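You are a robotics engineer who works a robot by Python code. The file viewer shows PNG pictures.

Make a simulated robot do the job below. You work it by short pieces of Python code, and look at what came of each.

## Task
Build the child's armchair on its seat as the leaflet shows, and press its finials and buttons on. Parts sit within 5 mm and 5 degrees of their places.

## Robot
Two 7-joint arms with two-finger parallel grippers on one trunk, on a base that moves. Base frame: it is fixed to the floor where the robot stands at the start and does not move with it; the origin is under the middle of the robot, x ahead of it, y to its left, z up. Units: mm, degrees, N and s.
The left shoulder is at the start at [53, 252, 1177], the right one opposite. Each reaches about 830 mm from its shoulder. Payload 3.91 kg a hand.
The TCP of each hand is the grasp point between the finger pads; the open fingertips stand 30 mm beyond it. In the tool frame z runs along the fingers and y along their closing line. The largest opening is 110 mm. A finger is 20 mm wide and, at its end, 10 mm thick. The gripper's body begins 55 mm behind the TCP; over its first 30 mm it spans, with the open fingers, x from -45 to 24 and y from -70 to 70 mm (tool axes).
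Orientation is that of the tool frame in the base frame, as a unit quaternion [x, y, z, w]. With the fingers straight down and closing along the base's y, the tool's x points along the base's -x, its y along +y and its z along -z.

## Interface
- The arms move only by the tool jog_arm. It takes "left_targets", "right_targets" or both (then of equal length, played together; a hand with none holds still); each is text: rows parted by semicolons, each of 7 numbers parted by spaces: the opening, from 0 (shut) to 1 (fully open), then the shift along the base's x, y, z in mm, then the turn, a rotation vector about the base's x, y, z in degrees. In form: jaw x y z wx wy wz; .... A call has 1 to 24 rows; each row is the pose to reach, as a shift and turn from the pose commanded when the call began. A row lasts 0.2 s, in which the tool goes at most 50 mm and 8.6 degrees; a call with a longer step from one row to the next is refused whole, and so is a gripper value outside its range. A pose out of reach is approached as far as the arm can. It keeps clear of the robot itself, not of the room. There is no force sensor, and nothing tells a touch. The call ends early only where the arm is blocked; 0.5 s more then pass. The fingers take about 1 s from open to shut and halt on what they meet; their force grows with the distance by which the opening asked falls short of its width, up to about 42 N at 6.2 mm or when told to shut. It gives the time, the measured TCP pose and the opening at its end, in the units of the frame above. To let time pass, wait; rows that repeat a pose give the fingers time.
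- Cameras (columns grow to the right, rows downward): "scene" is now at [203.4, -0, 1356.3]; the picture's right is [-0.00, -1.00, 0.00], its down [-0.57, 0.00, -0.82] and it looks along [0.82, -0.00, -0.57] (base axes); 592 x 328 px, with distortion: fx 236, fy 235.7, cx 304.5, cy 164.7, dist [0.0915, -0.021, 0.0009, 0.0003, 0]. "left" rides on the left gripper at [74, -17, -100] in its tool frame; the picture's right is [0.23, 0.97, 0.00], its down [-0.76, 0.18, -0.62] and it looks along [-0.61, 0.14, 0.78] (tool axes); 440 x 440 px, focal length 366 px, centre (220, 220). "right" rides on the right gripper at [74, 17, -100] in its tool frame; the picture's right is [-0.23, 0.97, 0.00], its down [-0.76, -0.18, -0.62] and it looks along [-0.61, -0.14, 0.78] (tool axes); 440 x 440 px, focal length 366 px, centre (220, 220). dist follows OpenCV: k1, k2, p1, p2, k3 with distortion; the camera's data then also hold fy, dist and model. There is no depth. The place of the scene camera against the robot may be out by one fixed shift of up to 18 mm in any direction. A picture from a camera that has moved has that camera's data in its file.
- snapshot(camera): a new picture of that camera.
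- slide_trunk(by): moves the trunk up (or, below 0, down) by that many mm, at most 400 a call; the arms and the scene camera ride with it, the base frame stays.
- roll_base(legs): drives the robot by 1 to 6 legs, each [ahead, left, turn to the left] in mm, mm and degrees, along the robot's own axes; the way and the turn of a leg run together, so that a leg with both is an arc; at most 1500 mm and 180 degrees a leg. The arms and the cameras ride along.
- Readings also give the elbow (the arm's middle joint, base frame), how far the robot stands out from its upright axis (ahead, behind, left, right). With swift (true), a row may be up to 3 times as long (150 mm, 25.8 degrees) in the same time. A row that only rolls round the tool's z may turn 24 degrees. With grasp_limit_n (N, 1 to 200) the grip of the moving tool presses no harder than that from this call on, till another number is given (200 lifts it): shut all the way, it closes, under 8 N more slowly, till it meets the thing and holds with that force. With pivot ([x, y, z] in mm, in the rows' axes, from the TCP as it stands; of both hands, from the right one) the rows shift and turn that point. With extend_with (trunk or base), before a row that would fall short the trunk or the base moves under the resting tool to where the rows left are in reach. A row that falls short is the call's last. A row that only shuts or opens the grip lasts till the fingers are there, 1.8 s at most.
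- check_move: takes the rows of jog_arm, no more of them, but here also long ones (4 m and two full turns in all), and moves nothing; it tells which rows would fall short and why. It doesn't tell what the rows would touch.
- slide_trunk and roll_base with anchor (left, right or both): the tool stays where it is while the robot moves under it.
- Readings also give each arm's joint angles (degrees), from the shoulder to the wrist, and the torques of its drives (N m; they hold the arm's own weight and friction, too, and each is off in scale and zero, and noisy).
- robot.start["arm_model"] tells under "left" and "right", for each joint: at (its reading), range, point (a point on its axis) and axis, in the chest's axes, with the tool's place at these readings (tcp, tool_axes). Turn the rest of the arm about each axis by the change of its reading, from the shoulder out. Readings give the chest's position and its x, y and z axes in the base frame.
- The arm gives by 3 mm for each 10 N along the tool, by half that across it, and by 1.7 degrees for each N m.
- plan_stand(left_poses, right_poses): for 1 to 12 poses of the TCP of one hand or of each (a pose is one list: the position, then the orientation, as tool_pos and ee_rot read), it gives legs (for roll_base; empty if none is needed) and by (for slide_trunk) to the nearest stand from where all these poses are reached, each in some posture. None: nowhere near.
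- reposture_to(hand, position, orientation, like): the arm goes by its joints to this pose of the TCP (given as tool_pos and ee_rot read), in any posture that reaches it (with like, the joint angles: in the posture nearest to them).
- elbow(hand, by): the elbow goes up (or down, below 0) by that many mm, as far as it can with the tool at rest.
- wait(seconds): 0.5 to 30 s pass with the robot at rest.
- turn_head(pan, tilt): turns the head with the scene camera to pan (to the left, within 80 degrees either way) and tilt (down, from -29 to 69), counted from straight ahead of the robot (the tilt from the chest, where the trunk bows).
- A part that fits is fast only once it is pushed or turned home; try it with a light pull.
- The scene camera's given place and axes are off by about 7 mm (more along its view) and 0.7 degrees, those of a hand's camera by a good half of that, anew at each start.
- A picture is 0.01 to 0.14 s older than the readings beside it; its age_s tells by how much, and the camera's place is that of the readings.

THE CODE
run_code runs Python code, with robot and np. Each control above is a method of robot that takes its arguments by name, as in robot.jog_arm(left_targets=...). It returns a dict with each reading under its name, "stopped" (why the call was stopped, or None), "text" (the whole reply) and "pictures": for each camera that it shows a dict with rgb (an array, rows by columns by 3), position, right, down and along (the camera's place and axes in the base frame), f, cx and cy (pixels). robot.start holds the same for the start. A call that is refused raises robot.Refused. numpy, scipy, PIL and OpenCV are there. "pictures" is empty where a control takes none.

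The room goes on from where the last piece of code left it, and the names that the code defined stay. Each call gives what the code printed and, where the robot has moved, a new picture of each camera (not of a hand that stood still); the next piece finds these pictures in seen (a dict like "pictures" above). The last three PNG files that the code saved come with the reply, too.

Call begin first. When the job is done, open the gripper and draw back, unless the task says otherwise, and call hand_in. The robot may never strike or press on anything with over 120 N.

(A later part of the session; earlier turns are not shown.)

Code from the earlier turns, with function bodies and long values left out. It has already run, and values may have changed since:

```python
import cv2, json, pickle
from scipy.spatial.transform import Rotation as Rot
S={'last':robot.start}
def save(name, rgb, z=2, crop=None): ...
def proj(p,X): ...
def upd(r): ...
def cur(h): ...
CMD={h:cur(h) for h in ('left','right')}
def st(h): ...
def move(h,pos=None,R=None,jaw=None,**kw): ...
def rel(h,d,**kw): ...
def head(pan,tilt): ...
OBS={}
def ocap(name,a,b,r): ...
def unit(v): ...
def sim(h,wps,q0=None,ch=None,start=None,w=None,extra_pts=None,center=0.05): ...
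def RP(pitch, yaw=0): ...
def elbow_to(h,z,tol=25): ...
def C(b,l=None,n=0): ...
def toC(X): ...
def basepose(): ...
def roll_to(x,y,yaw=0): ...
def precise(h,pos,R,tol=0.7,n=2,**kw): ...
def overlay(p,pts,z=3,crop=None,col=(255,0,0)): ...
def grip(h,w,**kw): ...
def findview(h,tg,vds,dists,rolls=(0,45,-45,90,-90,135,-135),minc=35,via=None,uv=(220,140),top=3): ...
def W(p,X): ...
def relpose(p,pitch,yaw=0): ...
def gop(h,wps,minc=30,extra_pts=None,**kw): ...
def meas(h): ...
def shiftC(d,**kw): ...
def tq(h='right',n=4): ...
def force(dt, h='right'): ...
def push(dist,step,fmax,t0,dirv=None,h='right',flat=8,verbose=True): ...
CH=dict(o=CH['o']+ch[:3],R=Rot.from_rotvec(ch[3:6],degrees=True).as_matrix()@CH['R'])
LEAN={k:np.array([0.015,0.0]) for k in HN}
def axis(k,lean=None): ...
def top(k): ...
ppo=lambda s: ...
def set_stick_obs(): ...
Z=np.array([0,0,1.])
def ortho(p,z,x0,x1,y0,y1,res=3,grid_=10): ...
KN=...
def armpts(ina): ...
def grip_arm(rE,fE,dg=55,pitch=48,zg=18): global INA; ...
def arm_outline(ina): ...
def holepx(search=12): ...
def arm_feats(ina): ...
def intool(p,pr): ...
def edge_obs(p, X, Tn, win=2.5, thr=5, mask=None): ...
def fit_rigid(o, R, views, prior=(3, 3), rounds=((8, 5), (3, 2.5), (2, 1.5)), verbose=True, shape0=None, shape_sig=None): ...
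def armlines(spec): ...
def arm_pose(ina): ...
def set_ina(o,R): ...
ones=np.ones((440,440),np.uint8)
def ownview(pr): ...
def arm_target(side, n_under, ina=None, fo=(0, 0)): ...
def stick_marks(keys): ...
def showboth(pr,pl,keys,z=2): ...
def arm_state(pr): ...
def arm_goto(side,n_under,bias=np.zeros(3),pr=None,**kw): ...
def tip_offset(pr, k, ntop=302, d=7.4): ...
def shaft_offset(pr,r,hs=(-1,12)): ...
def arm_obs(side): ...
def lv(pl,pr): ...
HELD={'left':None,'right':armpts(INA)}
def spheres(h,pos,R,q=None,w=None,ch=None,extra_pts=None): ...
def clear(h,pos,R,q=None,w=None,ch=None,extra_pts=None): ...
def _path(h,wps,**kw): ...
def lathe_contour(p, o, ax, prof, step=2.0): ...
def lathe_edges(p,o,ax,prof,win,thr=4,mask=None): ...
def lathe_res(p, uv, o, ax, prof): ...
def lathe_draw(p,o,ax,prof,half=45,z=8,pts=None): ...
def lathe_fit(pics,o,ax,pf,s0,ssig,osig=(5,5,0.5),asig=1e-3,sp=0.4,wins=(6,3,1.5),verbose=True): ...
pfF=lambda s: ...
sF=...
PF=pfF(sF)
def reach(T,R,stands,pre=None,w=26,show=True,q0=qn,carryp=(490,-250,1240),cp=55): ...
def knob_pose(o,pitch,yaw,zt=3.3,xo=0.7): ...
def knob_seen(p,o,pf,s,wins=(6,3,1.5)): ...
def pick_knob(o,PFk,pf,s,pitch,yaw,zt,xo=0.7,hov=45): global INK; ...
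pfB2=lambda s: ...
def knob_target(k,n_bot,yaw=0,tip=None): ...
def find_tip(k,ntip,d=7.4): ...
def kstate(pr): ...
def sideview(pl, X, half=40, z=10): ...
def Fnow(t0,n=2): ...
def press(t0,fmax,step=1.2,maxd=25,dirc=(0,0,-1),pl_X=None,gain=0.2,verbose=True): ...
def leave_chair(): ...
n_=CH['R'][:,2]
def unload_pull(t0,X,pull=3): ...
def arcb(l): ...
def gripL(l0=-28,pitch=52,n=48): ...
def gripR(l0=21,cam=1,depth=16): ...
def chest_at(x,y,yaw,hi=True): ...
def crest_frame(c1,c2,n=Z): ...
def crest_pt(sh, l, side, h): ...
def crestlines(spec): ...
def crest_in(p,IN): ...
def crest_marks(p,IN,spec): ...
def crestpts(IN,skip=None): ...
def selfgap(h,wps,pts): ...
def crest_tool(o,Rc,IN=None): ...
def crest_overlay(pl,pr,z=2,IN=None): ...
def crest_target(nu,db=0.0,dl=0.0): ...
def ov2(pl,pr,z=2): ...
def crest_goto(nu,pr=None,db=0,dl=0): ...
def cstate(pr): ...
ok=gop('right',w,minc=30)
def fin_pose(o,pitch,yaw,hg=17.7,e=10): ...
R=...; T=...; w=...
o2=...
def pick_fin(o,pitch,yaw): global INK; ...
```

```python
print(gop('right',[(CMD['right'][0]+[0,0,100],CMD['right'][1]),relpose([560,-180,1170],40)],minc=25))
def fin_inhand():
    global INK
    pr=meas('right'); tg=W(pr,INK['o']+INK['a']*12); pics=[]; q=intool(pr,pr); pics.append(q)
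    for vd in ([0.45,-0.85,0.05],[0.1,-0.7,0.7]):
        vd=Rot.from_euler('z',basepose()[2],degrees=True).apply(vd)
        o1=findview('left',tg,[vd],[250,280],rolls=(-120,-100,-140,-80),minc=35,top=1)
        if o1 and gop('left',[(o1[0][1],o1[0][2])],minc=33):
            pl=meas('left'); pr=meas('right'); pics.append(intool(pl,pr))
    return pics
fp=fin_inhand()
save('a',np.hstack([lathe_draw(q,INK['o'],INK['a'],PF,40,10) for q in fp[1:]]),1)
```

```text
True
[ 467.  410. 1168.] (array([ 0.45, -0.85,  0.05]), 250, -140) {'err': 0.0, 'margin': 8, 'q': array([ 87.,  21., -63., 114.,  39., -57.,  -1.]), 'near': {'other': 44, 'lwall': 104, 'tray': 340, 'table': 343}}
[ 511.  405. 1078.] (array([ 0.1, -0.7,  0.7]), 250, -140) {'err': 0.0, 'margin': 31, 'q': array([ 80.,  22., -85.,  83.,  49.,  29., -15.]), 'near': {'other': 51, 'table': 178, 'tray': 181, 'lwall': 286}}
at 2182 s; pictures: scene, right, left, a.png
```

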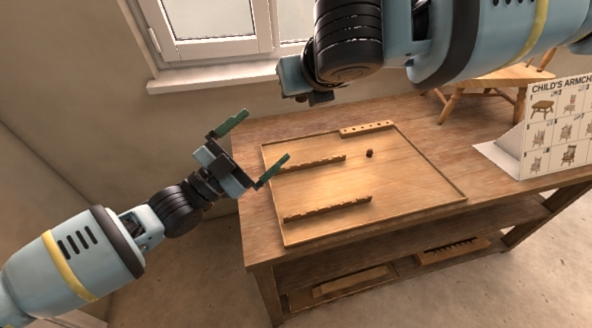

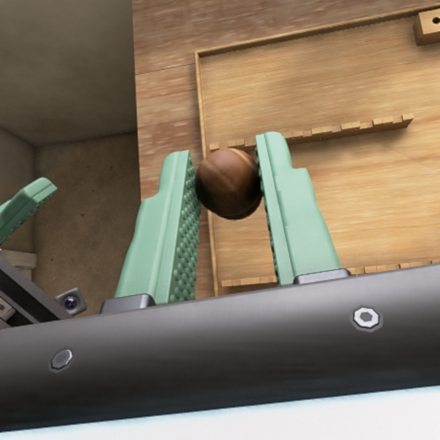

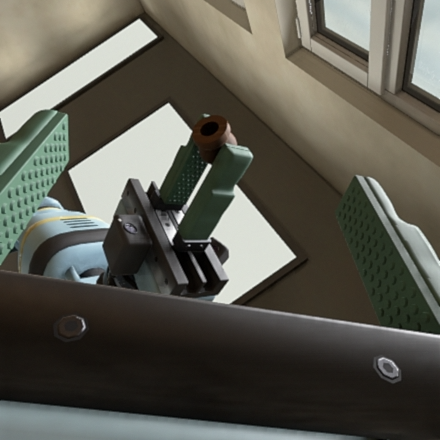

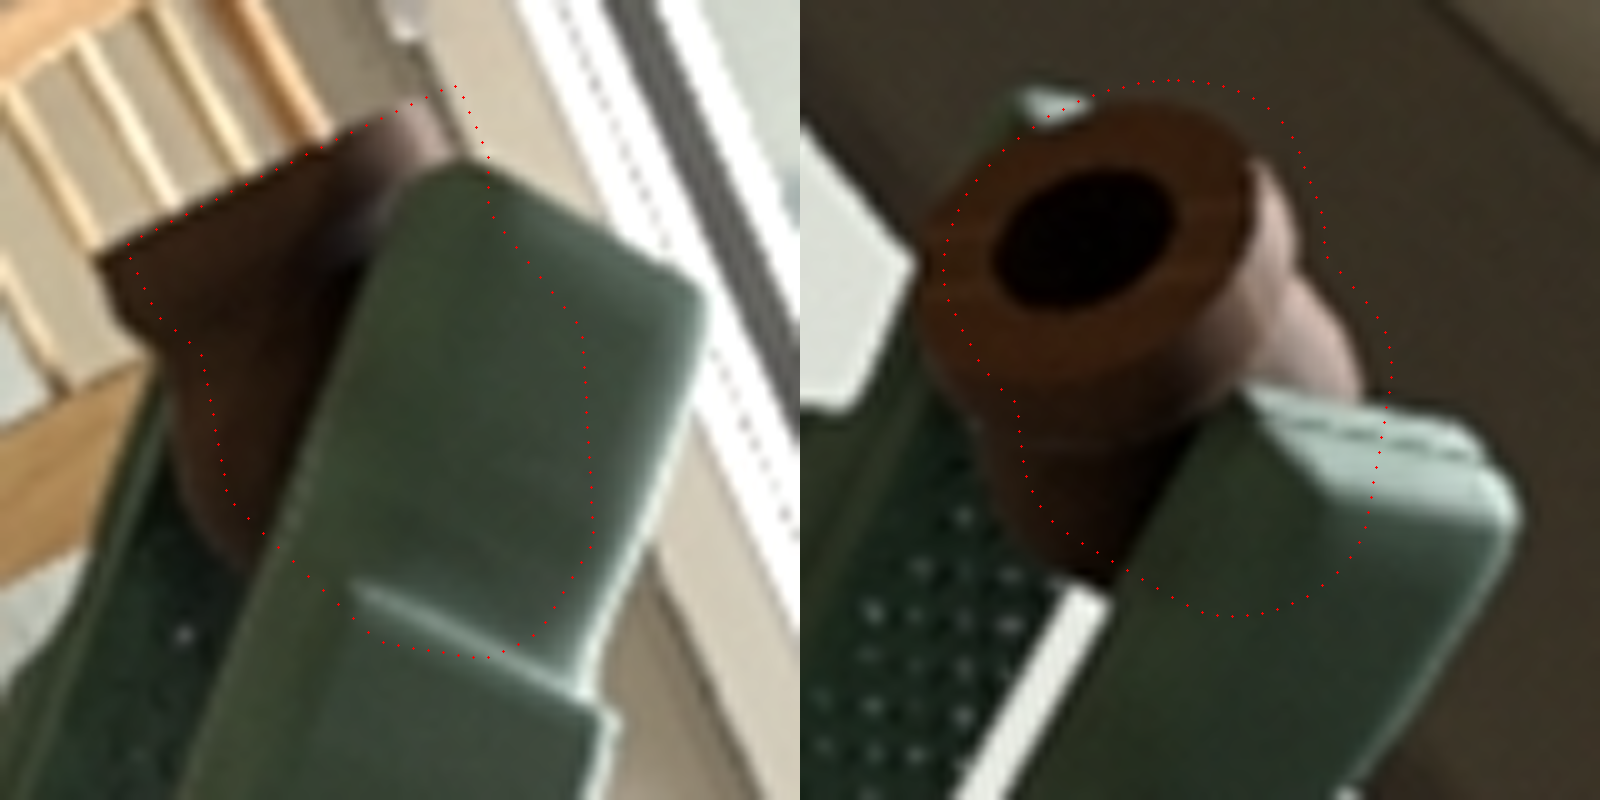

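```python
def finger_mask(q,w):
    # blank out what the right hand's fingers hide (pictures in the tool frame)
    m=q['mask'].copy() if q.get('mask') is not None else ones.copy(); m=(m>0).astype(np.uint8)
    for s in (-1,1):
        if (q['position'][1]*s)>w/2:
            P=np.array([[x,s*y,z] for x in (-11,11) for y in (w/2-0.5,w/2+11) for z in (-30,31)]); cv2.fillConvexPoly(m,cv2.convexHull(np.round(proj(q,P)).astype(np.int32)),0)
    return m.astype(np.float32)
def fin_fit(fp,o0):
    ps_=[fp[0]]+[dict(q,mask=finger_mask(q,24)) for q in fp[1:]]
    return lathe_fit(ps_,o0,INK['a'],pfF,sF,np.full(10,0.02),osig=(3,0.3,3),asig=2,sp=[0.01]+[0.7]*(len(fp)-1),wins=(4,2.5,1.5))
o_,a_,_,cs,E=fin_fit(fp,INK['o']+np.array([-1.4,0,-1.7]))
save('a',np.hstack([lathe_draw(q,o_,a_,PF,50,6,e) for q,e in zip(cs,E)]),1)
def own_fin(o0,a):
    pr=meas('right'); o,_,_,_,_=lathe_fit([intool(pr,pr)],o0,a,pfF,sF,np.full(10,0.02),osig=(1,0.5,1),sp=0.01,wins=(4,2.5,1.5),verbose=False); return np.round(proj(intool(pr,pr),o+a*17),2),pr['w'],o
for i in range(3):
    upd(robot.wait(seconds=3)); print(own_fin(o_,a_))
```

```text
o [-14.1    0.21  30.18] ax [ 0.76 -0.02 -0.65] shape [12.01  4.96  8.21 10.46 17.73 12.98 30.51  7.98 34.51  2.26] n [56, 33, 47] mad 0.51 sd [0.19 0.08 0.24 0.24 0.29] off [[-0.0, -0.0, -0.0], [0.8, -0.3, 0.3], [0.6, 0.1, 0.1]]
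(array([227.09, 181.  ]), 24.5, array([-13.99,   0.24,  30.03]))
(array([227.16, 181.05]), 24.5, array([-14.09,   0.25,  30.15]))
(array([227.17, 181.04]), 24.5, array([-14.09,   0.25,  30.15]))
at 2193 s; pictures: scene, a.png
```

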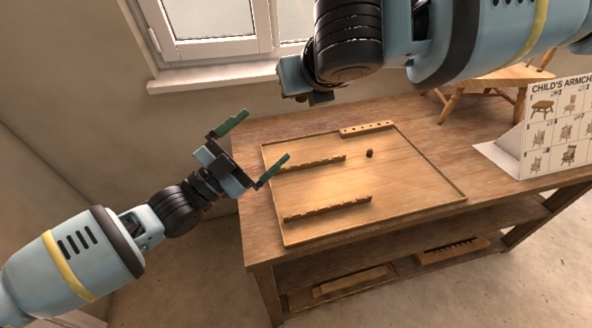

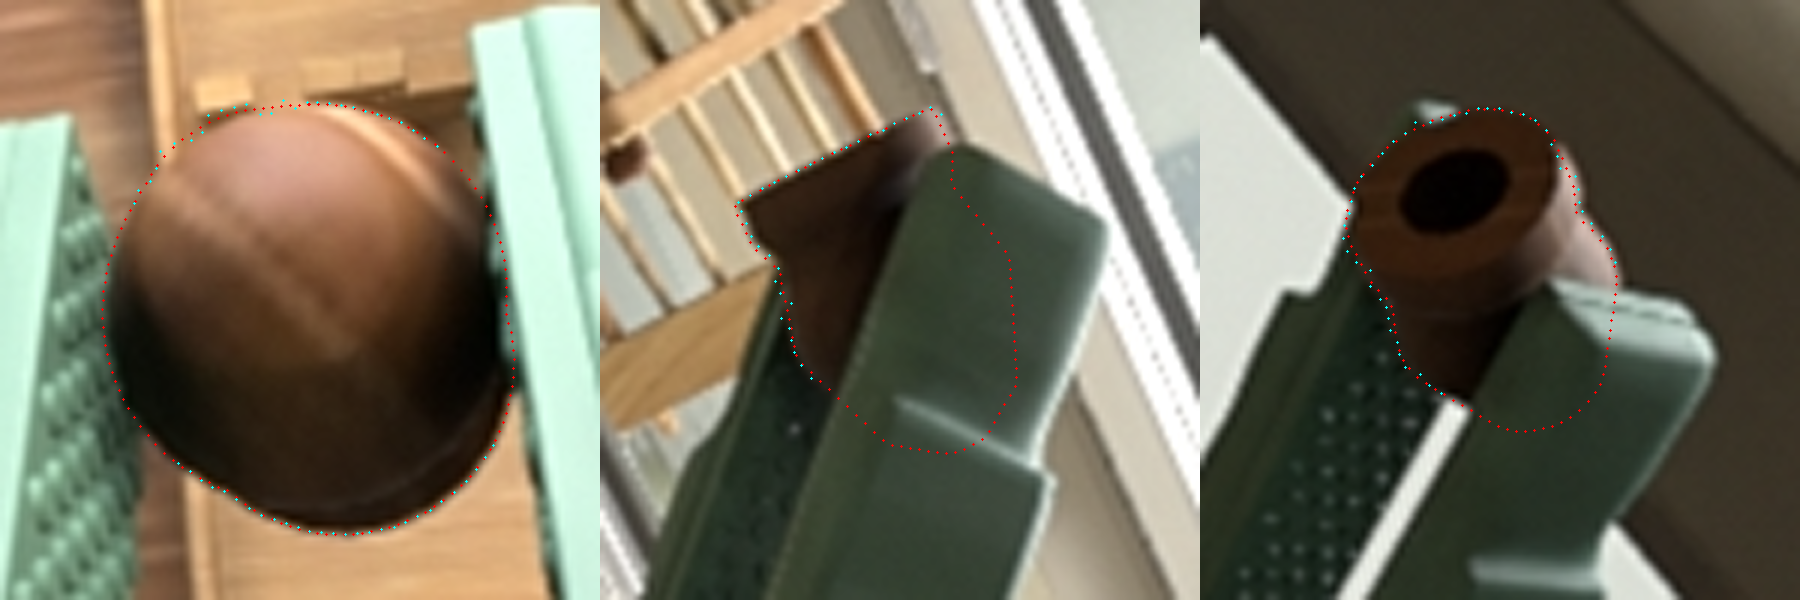

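```python
INK=dict(o=np.array([-14.1,0.22,30.15]),a=unit([0.76,-0.012,-0.65]))
print(gop('left',[(CMD['left'][0]+[-40,110,30],CMD['left'][1]),relpose([450,290,1170],45)],minc=30))
ok=gop('right',[relpose([520,-250,1280],40)],minc=30); elbow_to('right',1260); st('right'); print(S['last']['right_elbow'])
if ok:
    roll_to(60,-330,0); roll_to(104,-330,30); head(-45,10); print(basepose())
    print(own_fin(INK['o'],INK['a']))
    LEAN['BL']=np.array([4.0,0.4])/314.5; LEAN['BR']=np.array([4.3,0.2])/314.5
    T,R=knob_target('BL',312,10); f=CH['R']@[np.cos(np.radians(10)),np.sin(np.radians(10)),0]
    w=[(T-f*80+[0,0,25],R),(T-f*25,R)]; print(sim('right',w,extra_pts=HELD['right']))
```

```text
True
right pos [ 478.5  231.9 1279.4] cmd [ 479.1   231.18 1280.  ] angerr [-0.06 -0.16 -0.08] w 24.5 q [145.8, 53.8, -100.3, 117.0, 74.0, -75.7, -114.1]
[173.2, -25.2, 1344.0]
base [63.7, -323.0, 0.0] None []
base [102.6, -332.4, 30.0] None []
[ 102.6  -332.4    30.03]
(array([227.49, 181.41]), 24.7, array([-14.41,   0.19,  30.48]))
{'err': 0.0, 'margin': 25, 'q': array([ 128.,   46.,  -85.,   45.,   60.,  -79., -141.]), 'near': {'BL': 11, 'crest5': 23, 'crest4': 34, 'crest3': 68}}
at 2212 s; pictures: scene, right, left
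```

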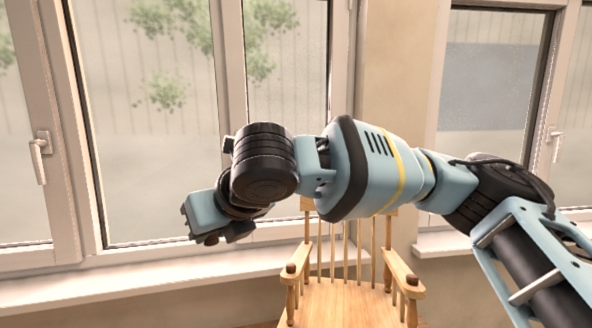

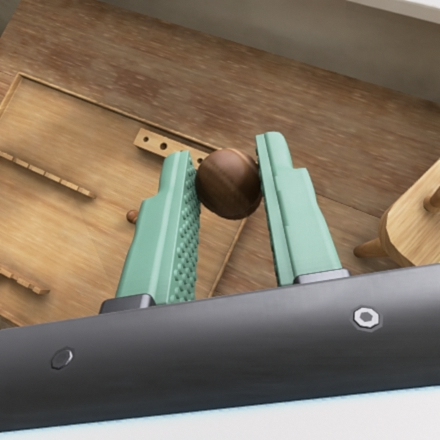

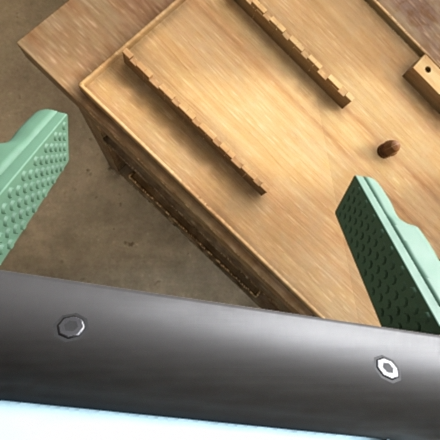

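```python
w=[(T-f*90+[0,0,25],R),(T-f*33,R)]; print(gop('right',w,extra_pts=HELD['right'],minc=9,step=30)); st('right')
pr,X=find_tip('BL',301.5); print(own_fin(INK['o'],INK['a']))
tg=C(4,125,300); vds=[[np.cos(np.radians(a)),np.sin(np.radians(a)),e] for a in (-55,-65,-75) for e in (0.0,0.1)]
o1=findview('left',tg,vds,[340,380,420],rolls=(-120,-100,-80,-60),minc=45,top=5)
save('a',overlay(pr,[top('BL')]+([X] if X is not None else []),4,(130,40,330,240)),1)
```

```text
True
right pos [ 954.4 -521.1 1284.5] cmd [ 955.45 -520.6  1283.98] angerr [-0.05 -0.11 -0.19] w 24.7 q [135.3, 47.6, -103.4, 49.1, 71.3, -75.3, -136.3]
tip [  3.49 125.34 301.5 ] (array([226.37, 129.23]), 0.9444444444444444, np.float64(0.6502839034264211))
(array([227.29, 181.29]), 24.7, array([-14.24,   0.14,  30.32]))
at 2217 s; pictures: scene, right, a.png
```

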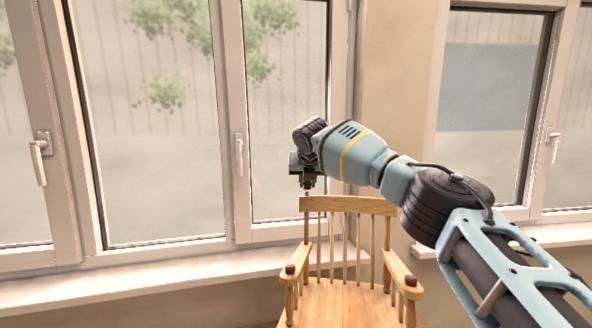

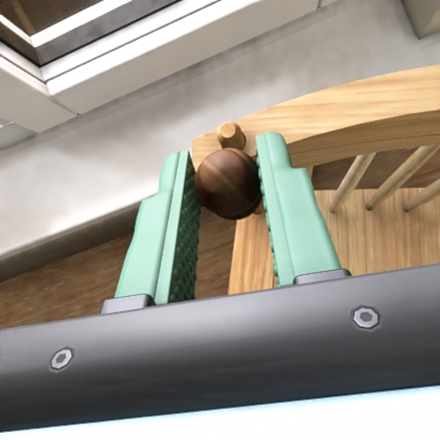

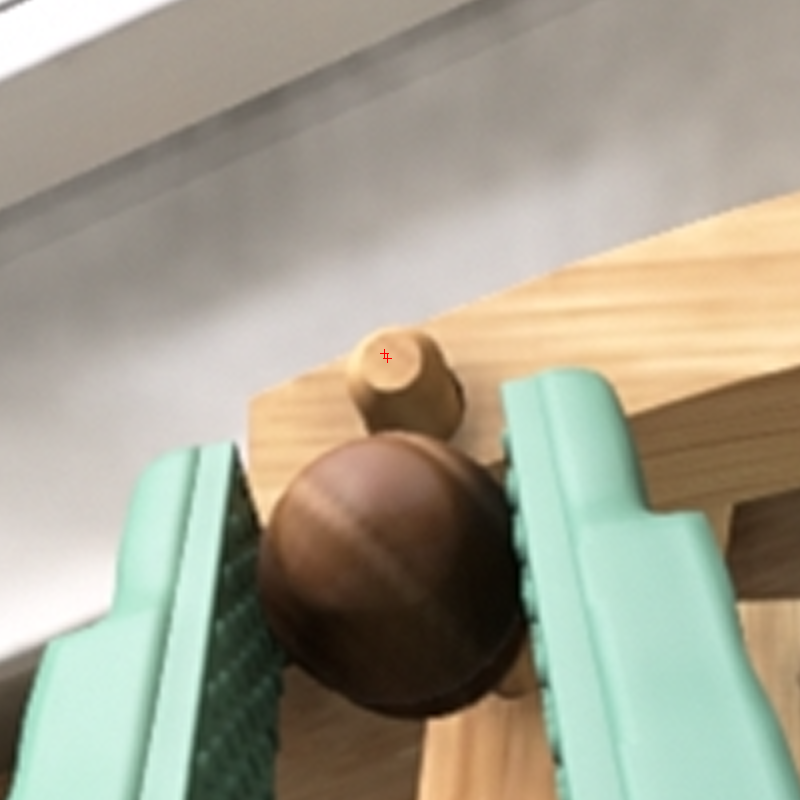

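```python
tipBL=X.copy(); INK['o']=np.array([-14.25,0.15,30.3])
T,R=knob_target('BL',305.5,10,tip=tipBL)
move('right',CMD['right'][0]+T-pr['Tm']+n_*5,R*pr['R'].inv()*CMD['right'][1],quiet=True,step=10); shiftC([0,0,-5])
vds=[[np.cos(np.radians(a)),np.sin(np.radians(a)),e] for a in (-45,-55,-65) for e in (0.0,0.1)]
o1=findview('left',tg,vds,[420,460,500],rolls=(-140,-120,-100),minc=45,top=5)
```

```text
[ 720. -270. 1259.] (array([ 0.71, -0.71,  0.  ]), 500, -140) {'err': 0.0, 'margin': 11, 'q': array([ 111.,  -10.,  -72.,   60., -104.,   41.,  148.]), 'near': {'armL': 178, 'butL': 192, 'AL': 198, 'other': 199}}
[ 764. -231. 1216.] (array([ 0.57, -0.82,  0.1 ]), 500, -120) {'err': 0.0, 'margin': 11, 'q': array([102., -11., -69.,  48., -86.,  27.,  98.]), 'near': {'armL': 159, 'butL': 178, 'AL': 184, 'ALv': 192}}
[ 715. -275. 1254.] (array([ 0.71, -0.71,  0.  ]), 500, -120) {'err': 0.0, 'margin': 10, 'q': array([ 104.,  -10.,  -66.,   68., -131.,   44.,  146.]), 'near': {'armL': 168, 'butL': 182, 'AL': 188, 'ALv': 201}}
[ 720. -270. 1221.] (array([ 0.71, -0.71,  0.1 ]), 500, -140) {'err': 0.0, 'margin': 10, 'q': array([ 100.,   -9.,  -66.,   65., -118.,   38.,  150.]), 'near': {'armL': 153, 'butL': 169, 'AL': 176, 'ALv': 185}}
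[ 716. -275. 1216.] (array([ 0.71, -0.71,  0.1 ]), 500, -120) {'err': 0.0, 'margin': 10, 'q': array([  91.,  -11.,  -60.,   72., -143.,   41.,  144.]), 'near': {'armL': 142, 'butL': 160, 'AL': 167, 'ALv': 175}}
at 2218 s; pictures: scene, right
```

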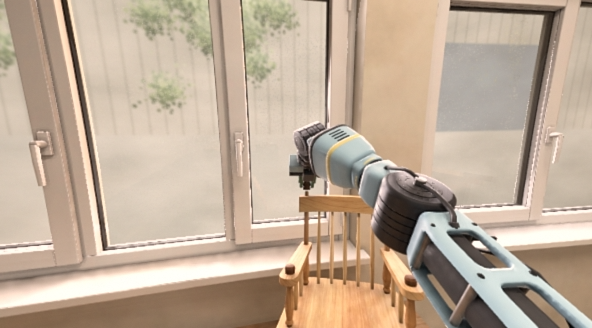

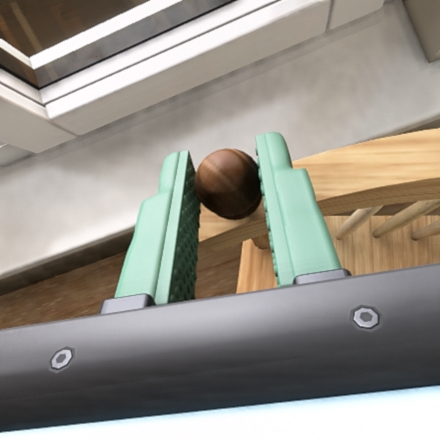

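```python
st('left'); print(gop('left',[(o1[1][1],o1[1][2])],minc=45)); st('left')
pr=meas('right'); pl=meas('left'); print(kstate(pr),toC(tipBL)); save('a',sideview(pl,tipBL,26,16),1); st('right')
```

```text
left pos [ 344.7  144.1 1170.1] cmd [ 345.   143.9 1170. ] angerr [-0.04 -0.01  0.1 ] w 109.7 q [166.4, 64.2, -137.1, 136.2, -112.0, 62.4, 75.1]
True
left pos [ 763.8 -230.9 1214.7] cmd [ 763.97 -230.6  1215.83] angerr [-0.25 -0.04  0.14] w 109.7 q [107.4, -9.3, -79.8, 48.8, -74.3, 21.7, 97.7]
(array([  4.  , 124.76, 305.31]), array([0.63, 0.08])) [  3.49 125.34 301.5 ]
right pos [ 986.4 -528.8 1274.1] cmd [ 987.2  -527.98 1273.84] angerr [-0.13 -0.18  0.19] w 24.7 q [131.9, 40.3, -103.7, 31.1, 76.1, -69.8, -146.4]
at 2223 s; pictures: scene, left, a.png
```

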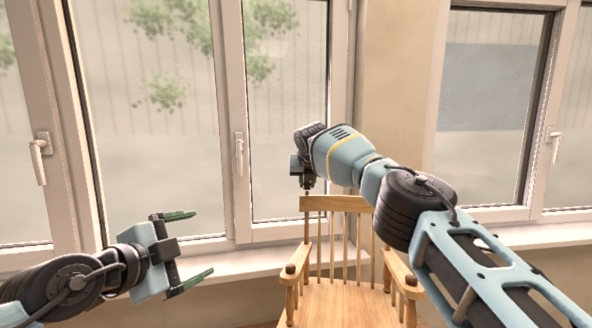

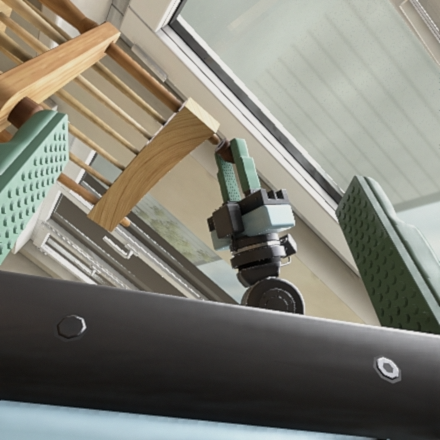

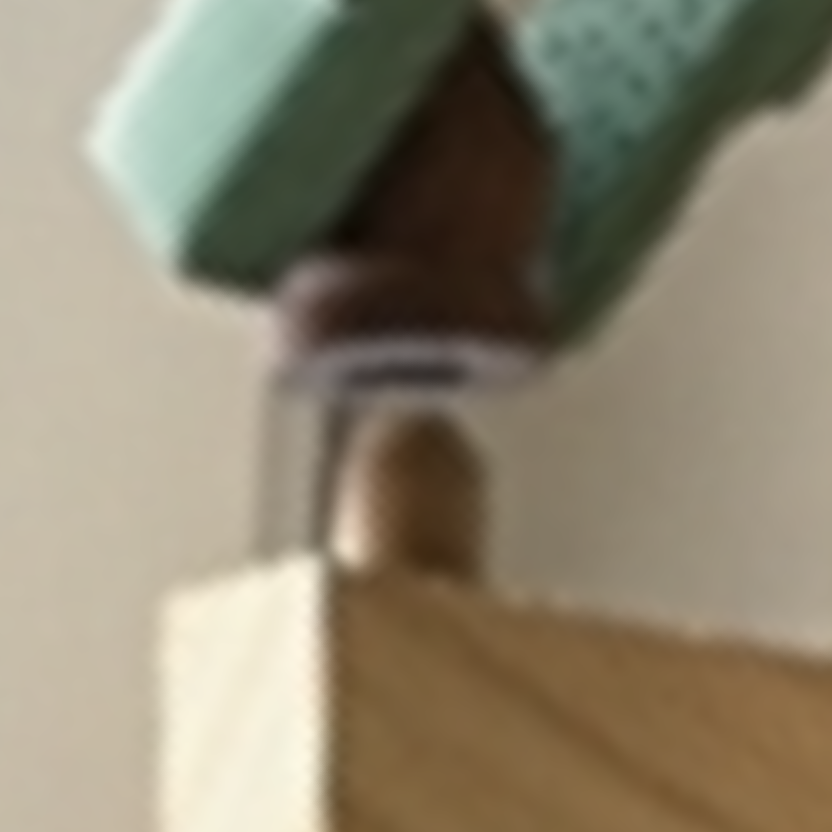

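```python
A_,B_=axis('BL'); pdir=-unit(B_-A_); shiftC([-0.3,0.3,0]); t0=tq(n=4); d,F=push(25,1,3.5,t0,dirv=pdir,flat=3.5)
pr=meas('right'); pl0=meas('left'); print(kstate(pr)); save('a',sideview(pl0,tipBL,26,16),1)
```

```text
(1, [-0.5, -0.1, 0.1], -0.6)
(2, [-0.4, 0.0, -0.1], 0.2)
(3, [-0.5, -0.2, 0.0], 0.8)
(4, [-0.4, -0.1, -0.0], 0.9)
(5, [-0.3, -0.2, -0.1], -0.5)
(6, [0.2, 0.1, -0.2], 0.6)
(7, [-0.3, 0.0, -0.0], 0.3)
(8, [-0.4, -0.1, 0.1], 0.7)
(9, [0.6, 0.3, -0.5], 0.3)
(10, [-0.4, 0.1, 0.1], 0.5)
(11, [-0.3, 0.1, -0.1], 0.5)
(12, [-0.4, 0.1, -0.1], 0.5)
(13, [-0.2, 0.1, -0.0], 0.5)
(14, [-0.3, 0.1, -0.2], 0.7)
(15, [0.9, 0.2, -0.2], 0.7)
(16, [0.1, 0.1, -0.2], 0.7)
(17, [-0.2, 0.2, -0.2], 0.4)
(18, [0.1, 0.2, -0.4], -0.1)
(19, [0.1, 0.0, -2.2], -1.0)
(20, [-0.1, 0.4, -0.7], -0.1)
(21, [0.8, 1.1, 1.7], 0.9)
(22, [1.3, 1.4, 3.5], 2.3)
(array([  4.54, 125.13, 285.61]), array([ 0.48, -0.03]))
at 2248 s; pictures: scene, right, a.png
```

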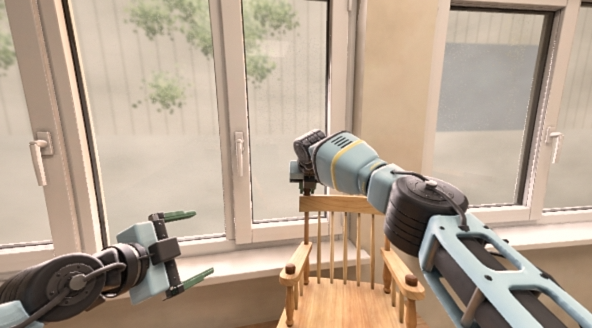

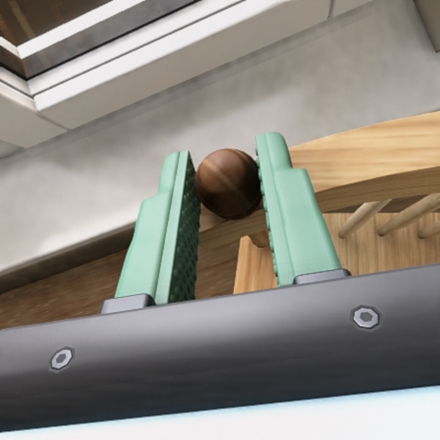

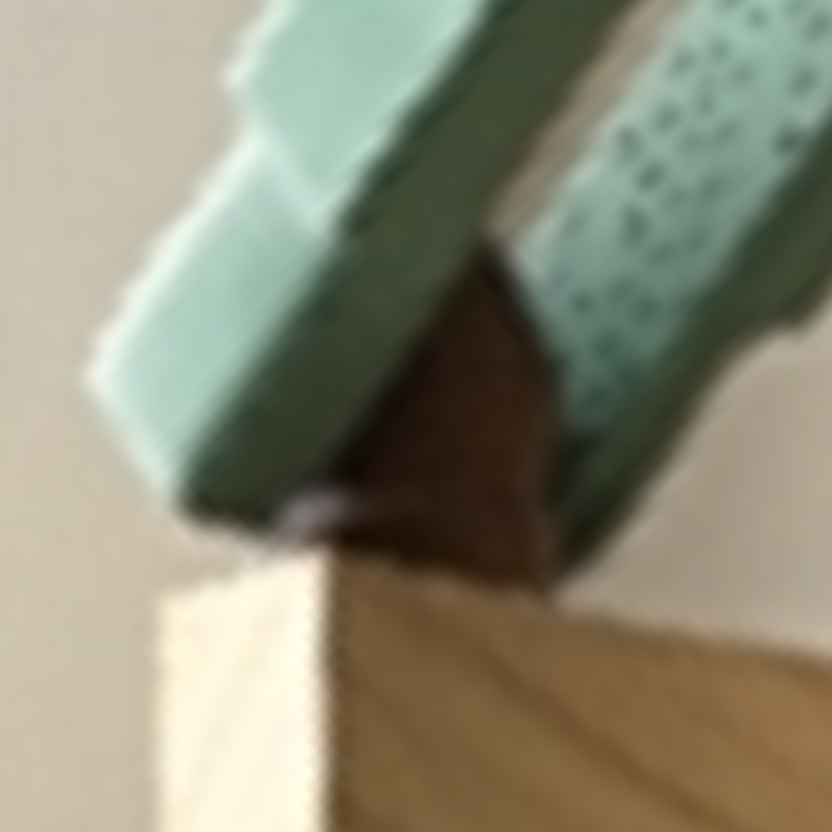

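```python
tot,F=press(t0,15,maxd=14,step=1.0,gain=0.25)
pr=meas('right'); pl=meas('left'); print(kstate(pr)); save('a',np.hstack([sideview(q,tipBL-n_*30,66,6) for q in (pl0,pl)]),1)
```

```text
[ 0.4  0.4 -1. ] F [2.2 1.7 4.7] knob [  5.8 124.6 285.5] w 24.7
[ 1.   0.8 -2. ] F [2.9 2.3 6. ] knob [  5.9 124.7 285.4] w 24.7
[ 1.6  1.4 -3. ] F [3.4 2.5 7.7] knob [  4.  125.3 285.4] w 24.7
[ 2.2  2.  -4. ] F [ 4.3  3.3 10.5] knob [  5.5 126.3 284.9] w 24.7
[ 2.8  2.6 -5. ] F [ 4.8  3.7 11.8] knob [  6.4 126.8 286.6] w 24.3
side force
(array([  5.71, 126.92, 285.77]), array([-0.  , -0.06]))
at 2257 s; pictures: scene, a.png
```

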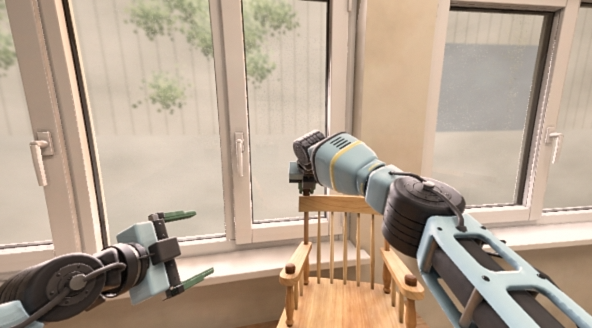

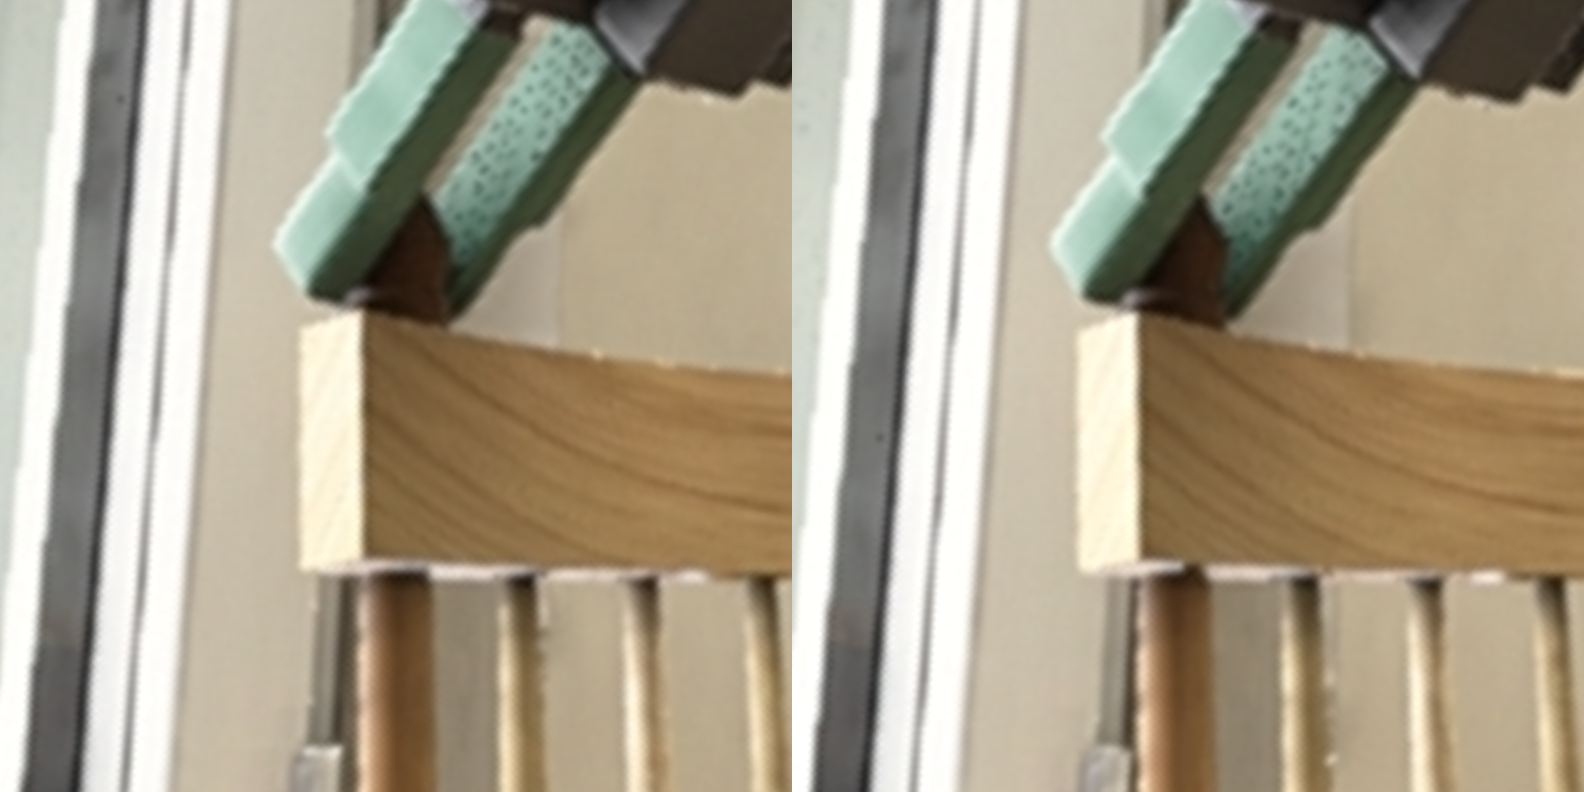

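```python
shiftC([-tot[0]*0.7,-tot[1]*0.7,0.5],step=1.5); F=Fnow(t0); c=cur('right'); print(np.round(F,1),toC(c[0]+c[1].apply(INK['o'])))
shiftC([-tot[0]*0.3,-tot[1]*0.3,2],step=1.5)
for i in range(10):
    F=Fnow(t0); c=cur('right'); print(np.round(F,1),np.round(toC(c[0]+c[1].apply(INK['o'])),1))
    if F[2]<0.5: break
    shiftC([0,0,1.2 if F[2]>2.5 else 0.8],step=3)
plA=meas('left')
for i in range(3):
    shiftC([0,0,1],step=3); F=Fnow(t0); c=cur('right'); print('pull',np.round(F,1),np.round(toC(c[0]+c[1].apply(INK['o'])),1))
    if F[2]<-3: break
pl=meas('left'); save('a',np.hstack([sideview(q,tipBL-n_*35,40,7) for q in (pl0,plA,pl)]),1)
```

```text
[ 5.   3.7 10.4] [  4.37 125.43 286.74]
[4.  2.7 7. ] [  4.7 125.1 286.2]
[3.3 2.7 6.1] [  4.3 125.3 286.3]
[2.6 1.8 2.5] [  4.8 124.9 286.3]
[2.6 1.6 1.8] [  4.6 124.9 286.3]
[2.6 1.8 2.2] [  4.5 124.9 286.3]
[ 0.3  0.4 -0.8] [  6.5 126.1 285.4]
pull [-0.8 -0.2 -3.5] [  6.8 124.8 285.5]
at 2270 s; pictures: scene, a.png
```

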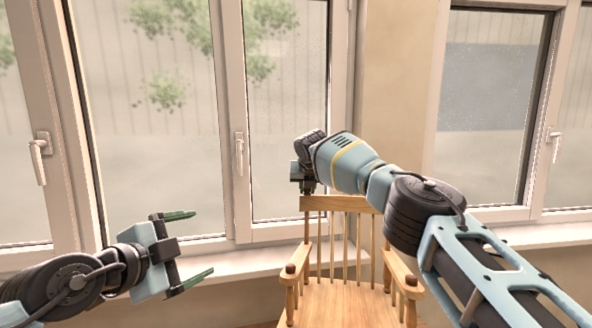

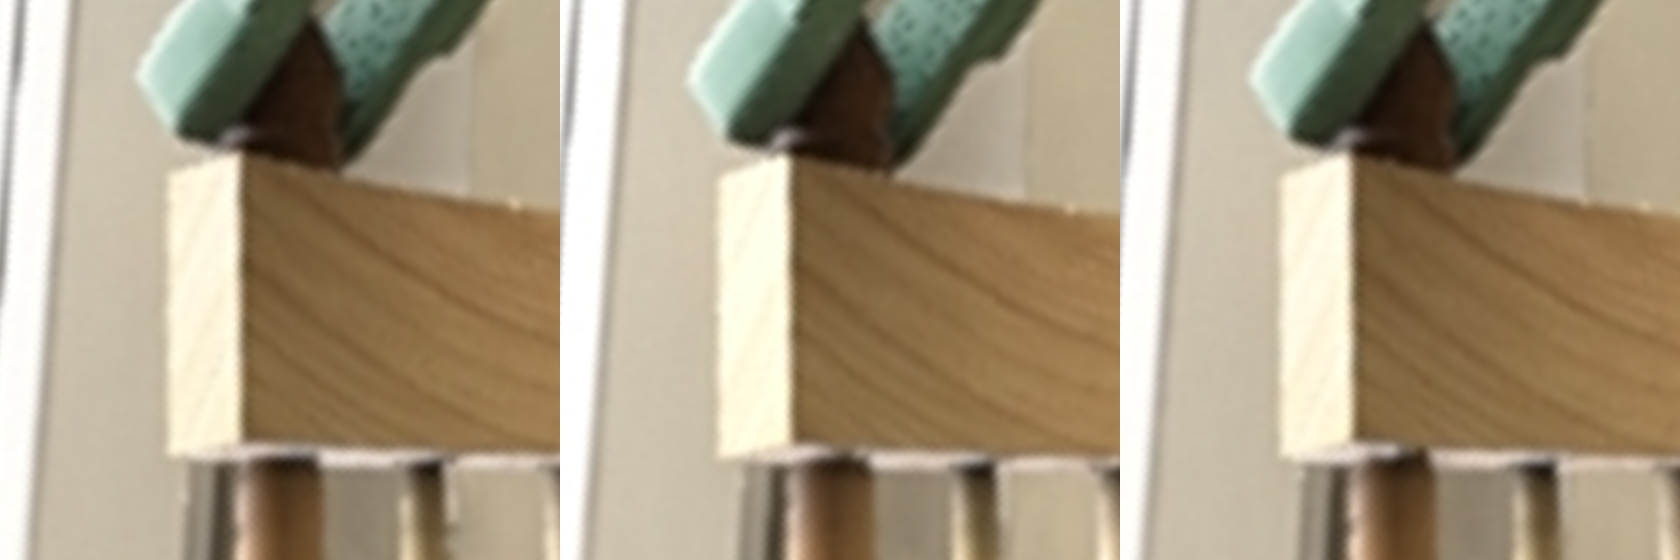

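```python
shiftC([-2.6,-0.3,-1.2],step=1.5); F=Fnow(t0); c=cur('right'); print(np.round(F,1),np.round(toC(c[0]+c[1].apply(INK['o'])),1)); plB=meas('left')
print(grip('right',46)); HELD['right']=None
zt=CMD['right'][1].apply([0,0,1]); rel('right',-zt*45,step=10,quiet=True); rel('right',[-50,20,20],quiet=True)
ocap('finL',C(4,125.2,298),C(4,125.2,308),14)
pl=meas('left'); save('a',np.hstack([sideview(q,tipBL-n_*25,40,7) for q in (pl0,plB,pl)]),1)
save('b',np.hstack([sideview(q,C(4,125,120),110,3) for q in (pl0,pl)]),1)
```

```text
[ 1.9  1.  -0.4] [  2.6 124.2 284.9]
46.4
at 2276 s; pictures: scene, right, a.png, b.png
```

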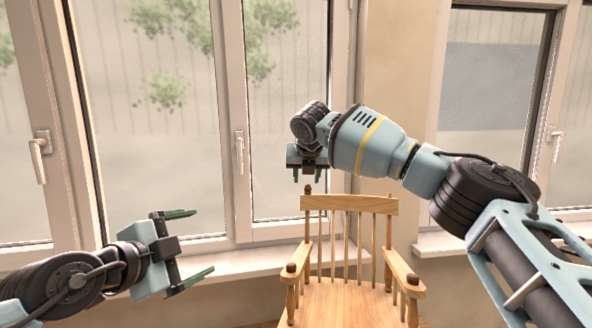

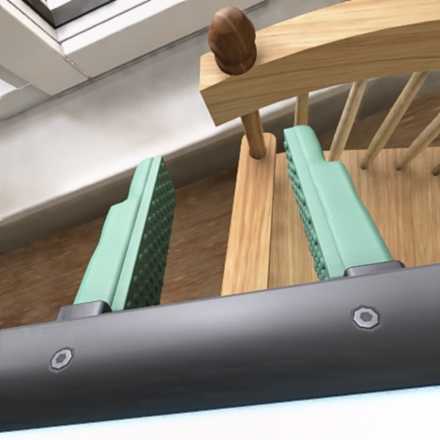

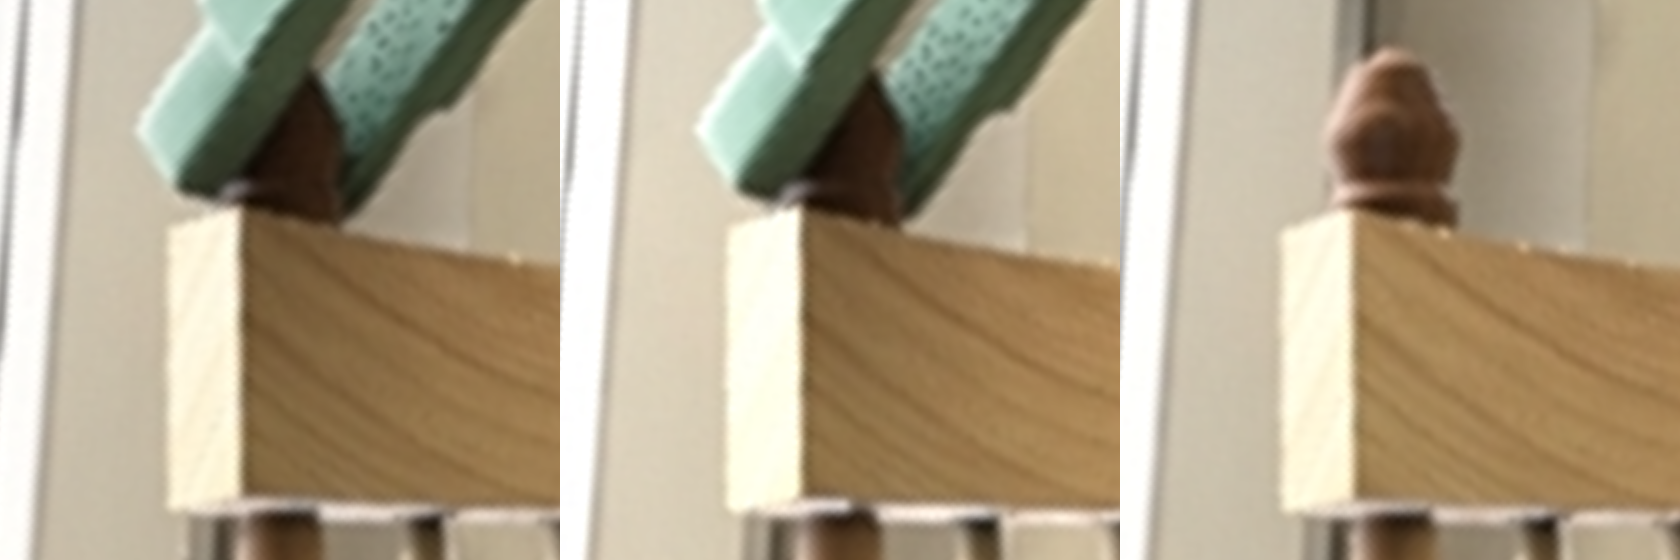

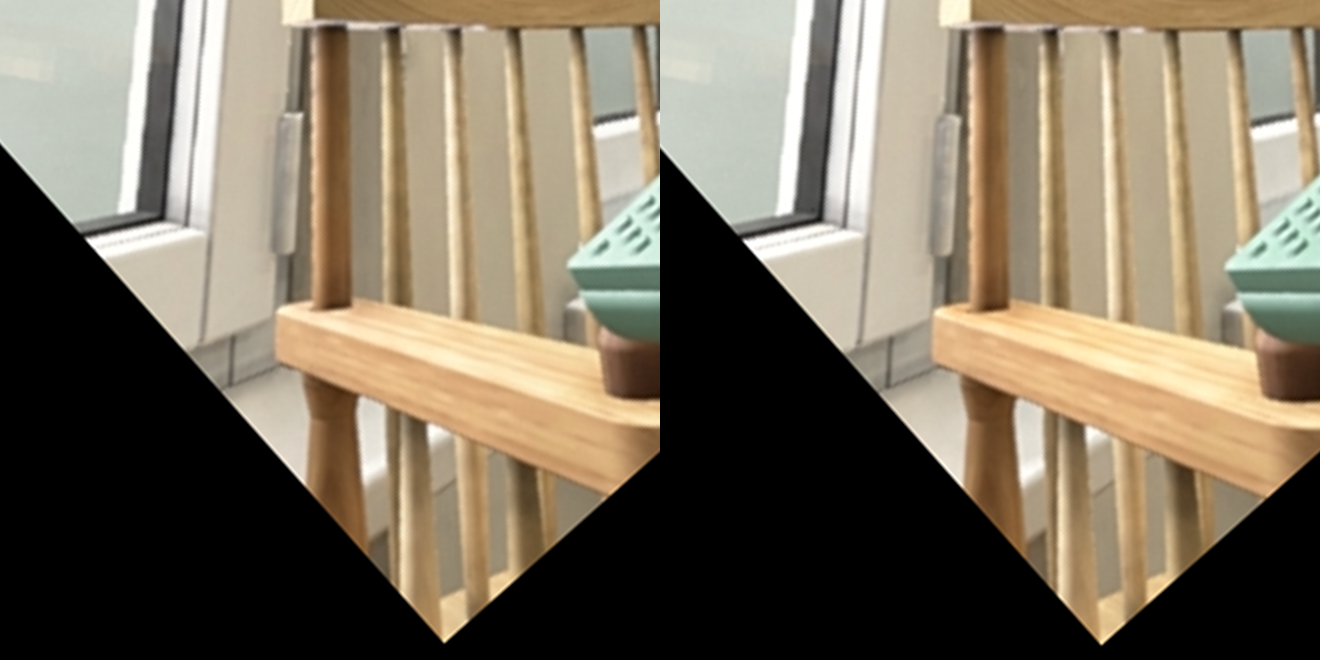

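```python
print(gop('left',[(CMD['left'][0]+[-90,110,0],CMD['left'][1]),relpose([480,290,1170],45)],minc=40)); st('left')
w=[(CMD['right'][0]+[-80,40,10],CMD['right'][1]),relpose([520,-250,1270],40)]; ok=gop('right',w,minc=30); st('right')
if ok:
    roll_to(90,220,0); head(-20,45); OBS.pop('fin2',None); T,R=fin_pose(KN['fin2'],40,0); w=[(T+[-10,0,170],R),(T+[0,0,50],R)]; print(sim('right',w+[(T,R)]))
    if gop('right',w,minc=15,step=35):
        p=precise('right',T+[0,0,50],R); o2,E=knob_seen(p,KN['fin2'],pfF,sF,wins=(8,4,2,1.5)); save('a',lathe_draw(p,o2,Z,PF,45,8,E),1); st('right')
```

```text
True
left pos [ 372.8  158.7 1168.9] cmd [ 372.97  158.87 1170.  ] angerr [-0.09  0.34 -0.05] w 109.7 q [137.2, 67.3, -104.9, 130.2, -114.0, 72.5, 67.3]
right pos [ 677.5 -289.6 1270.7] cmd [ 677.91 -288.64 1270.  ] angerr [ 0.02 -0.1   0.15] w 46.4 q [145.7, 54.9, -101.2, 117.8, 73.3, -74.7, -114.2]
base [84.4, 220.3, -0.2] None []
{'err': 0.0, 'margin': 21, 'q': array([ 72.,  41., -91.,  92.,   5., -50., -93.]), 'near': {'tray': 7, 'table': 13, 'rackb': 109, 'leaf': 178}}
o [678.56 -15.03 766.19] ax [ 0. -0.  1.] shape [12.01  4.96  8.21 10.46 17.73 12.96 30.5   7.97 34.51  2.26] n [73] mad 0.39 sd [0.04 0.04 0.02 0.   0.  ] off [[0.0, -0.0, 0.0]]
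right pos [664.  -15.2 847.1] cmd [664.67 -16.26 847.21] angerr [-0.04 -0.02 -0.09] w 46.4 q [95.5, 41.4, -116.2, 99.1, 11.3, -51.8, -78.0]
at 2295 s; pictures: scene, right, left, a.png
```

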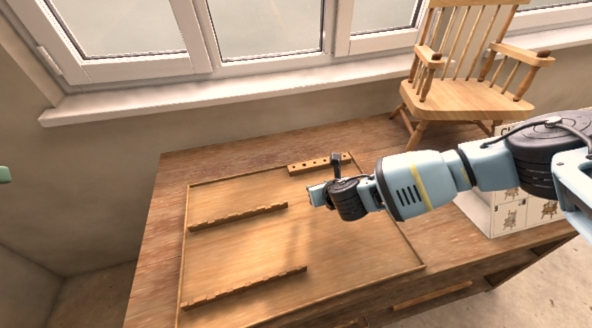

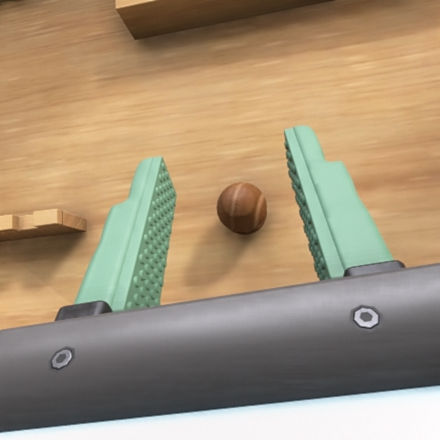

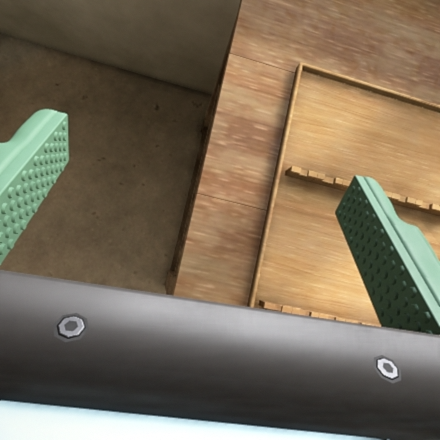

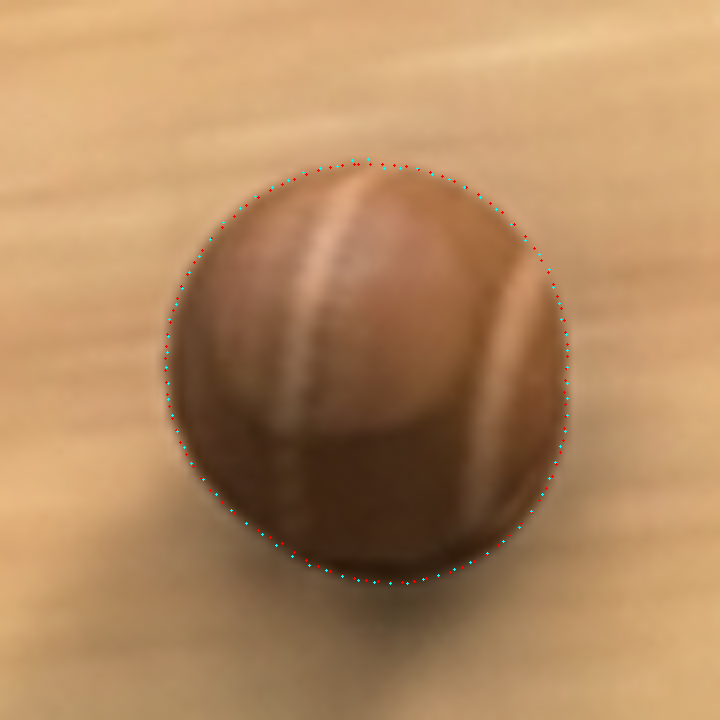

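```python
pick_fin(o2,40,0)
print(gop('right',[(CMD['right'][0]+[0,0,100],CMD['right'][1]),relpose([560,-180,1170],40)],minc=25)); upd(robot.wait(seconds=3))
fp=fin_inhand()
best=None
o_,a_,_,cs,E=fin_fit(fp,own_fin(INK['o'],INK['a'])[2])
save('b',np.hstack([lathe_draw(q,o_,a_,PF,50,6,e) for q,e in zip(cs,E)]),1)
print(own_fin(o_,a_))
```

```text
o [679.04 -15.49 766.19] ax [0. 0. 1.] shape [12.03  4.96  8.21 10.46 17.73 12.97 30.51  7.98 34.51  2.26] n [94] mad 0.5 sd [0.04 0.03 0.02 0.   0.  ] off [[-0.0, -0.0, -0.0]]
err [-0.63 -0.27 -0.88]
F [-0.35 -0.24  0.25] T err [-0.22 -0.12 -0.77]
width 24.0
width 24.0 {'o': array([-13.4 ,   0.  ,  31.21]), 'a': array([ 0.77, -0.  , -0.64])}
True
[ 589.  147. 1167.] (array([ 0.44, -0.85,  0.05]), 250, -140) {'err': 0.0, 'margin': 12, 'q': array([  70.,    9.,  -44.,  115., -146.,   70.,  160.]), 'near': {'other': 45, 'table': 198, 'tray': 201, 'lwall': 371}}
[ 626.  138. 1074.] (array([ 0.1, -0.7,  0.7]), 250, -120) {'err': 0.0, 'margin': 11, 'q': array([  76.,   21.,  -84.,   88., -110.,  -31.,  123.]), 'near': {'other': 54, 'table': 127, 'tray': 130, 'rackb': 279}}
o [-12.93   0.16  31.04] ax [ 0.77 -0.   -0.64] shape [12.02  4.96  8.21 10.46 17.73 12.98 30.5   7.97 34.51  2.26] n [54, 32, 45] mad 0.59 sd [0.21 0.08 0.27 0.22 0.29] off [[-0.0, -0.0, 0.0], [0.6, -0.2, -0.1], [0.3, 0.5, -0.2]]
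(array([226.95, 176.82]), 24.0, array([-12.84,   0.18,  30.9 ]))
at 2319 s; pictures: scene, right, left, a.png, b.png
```

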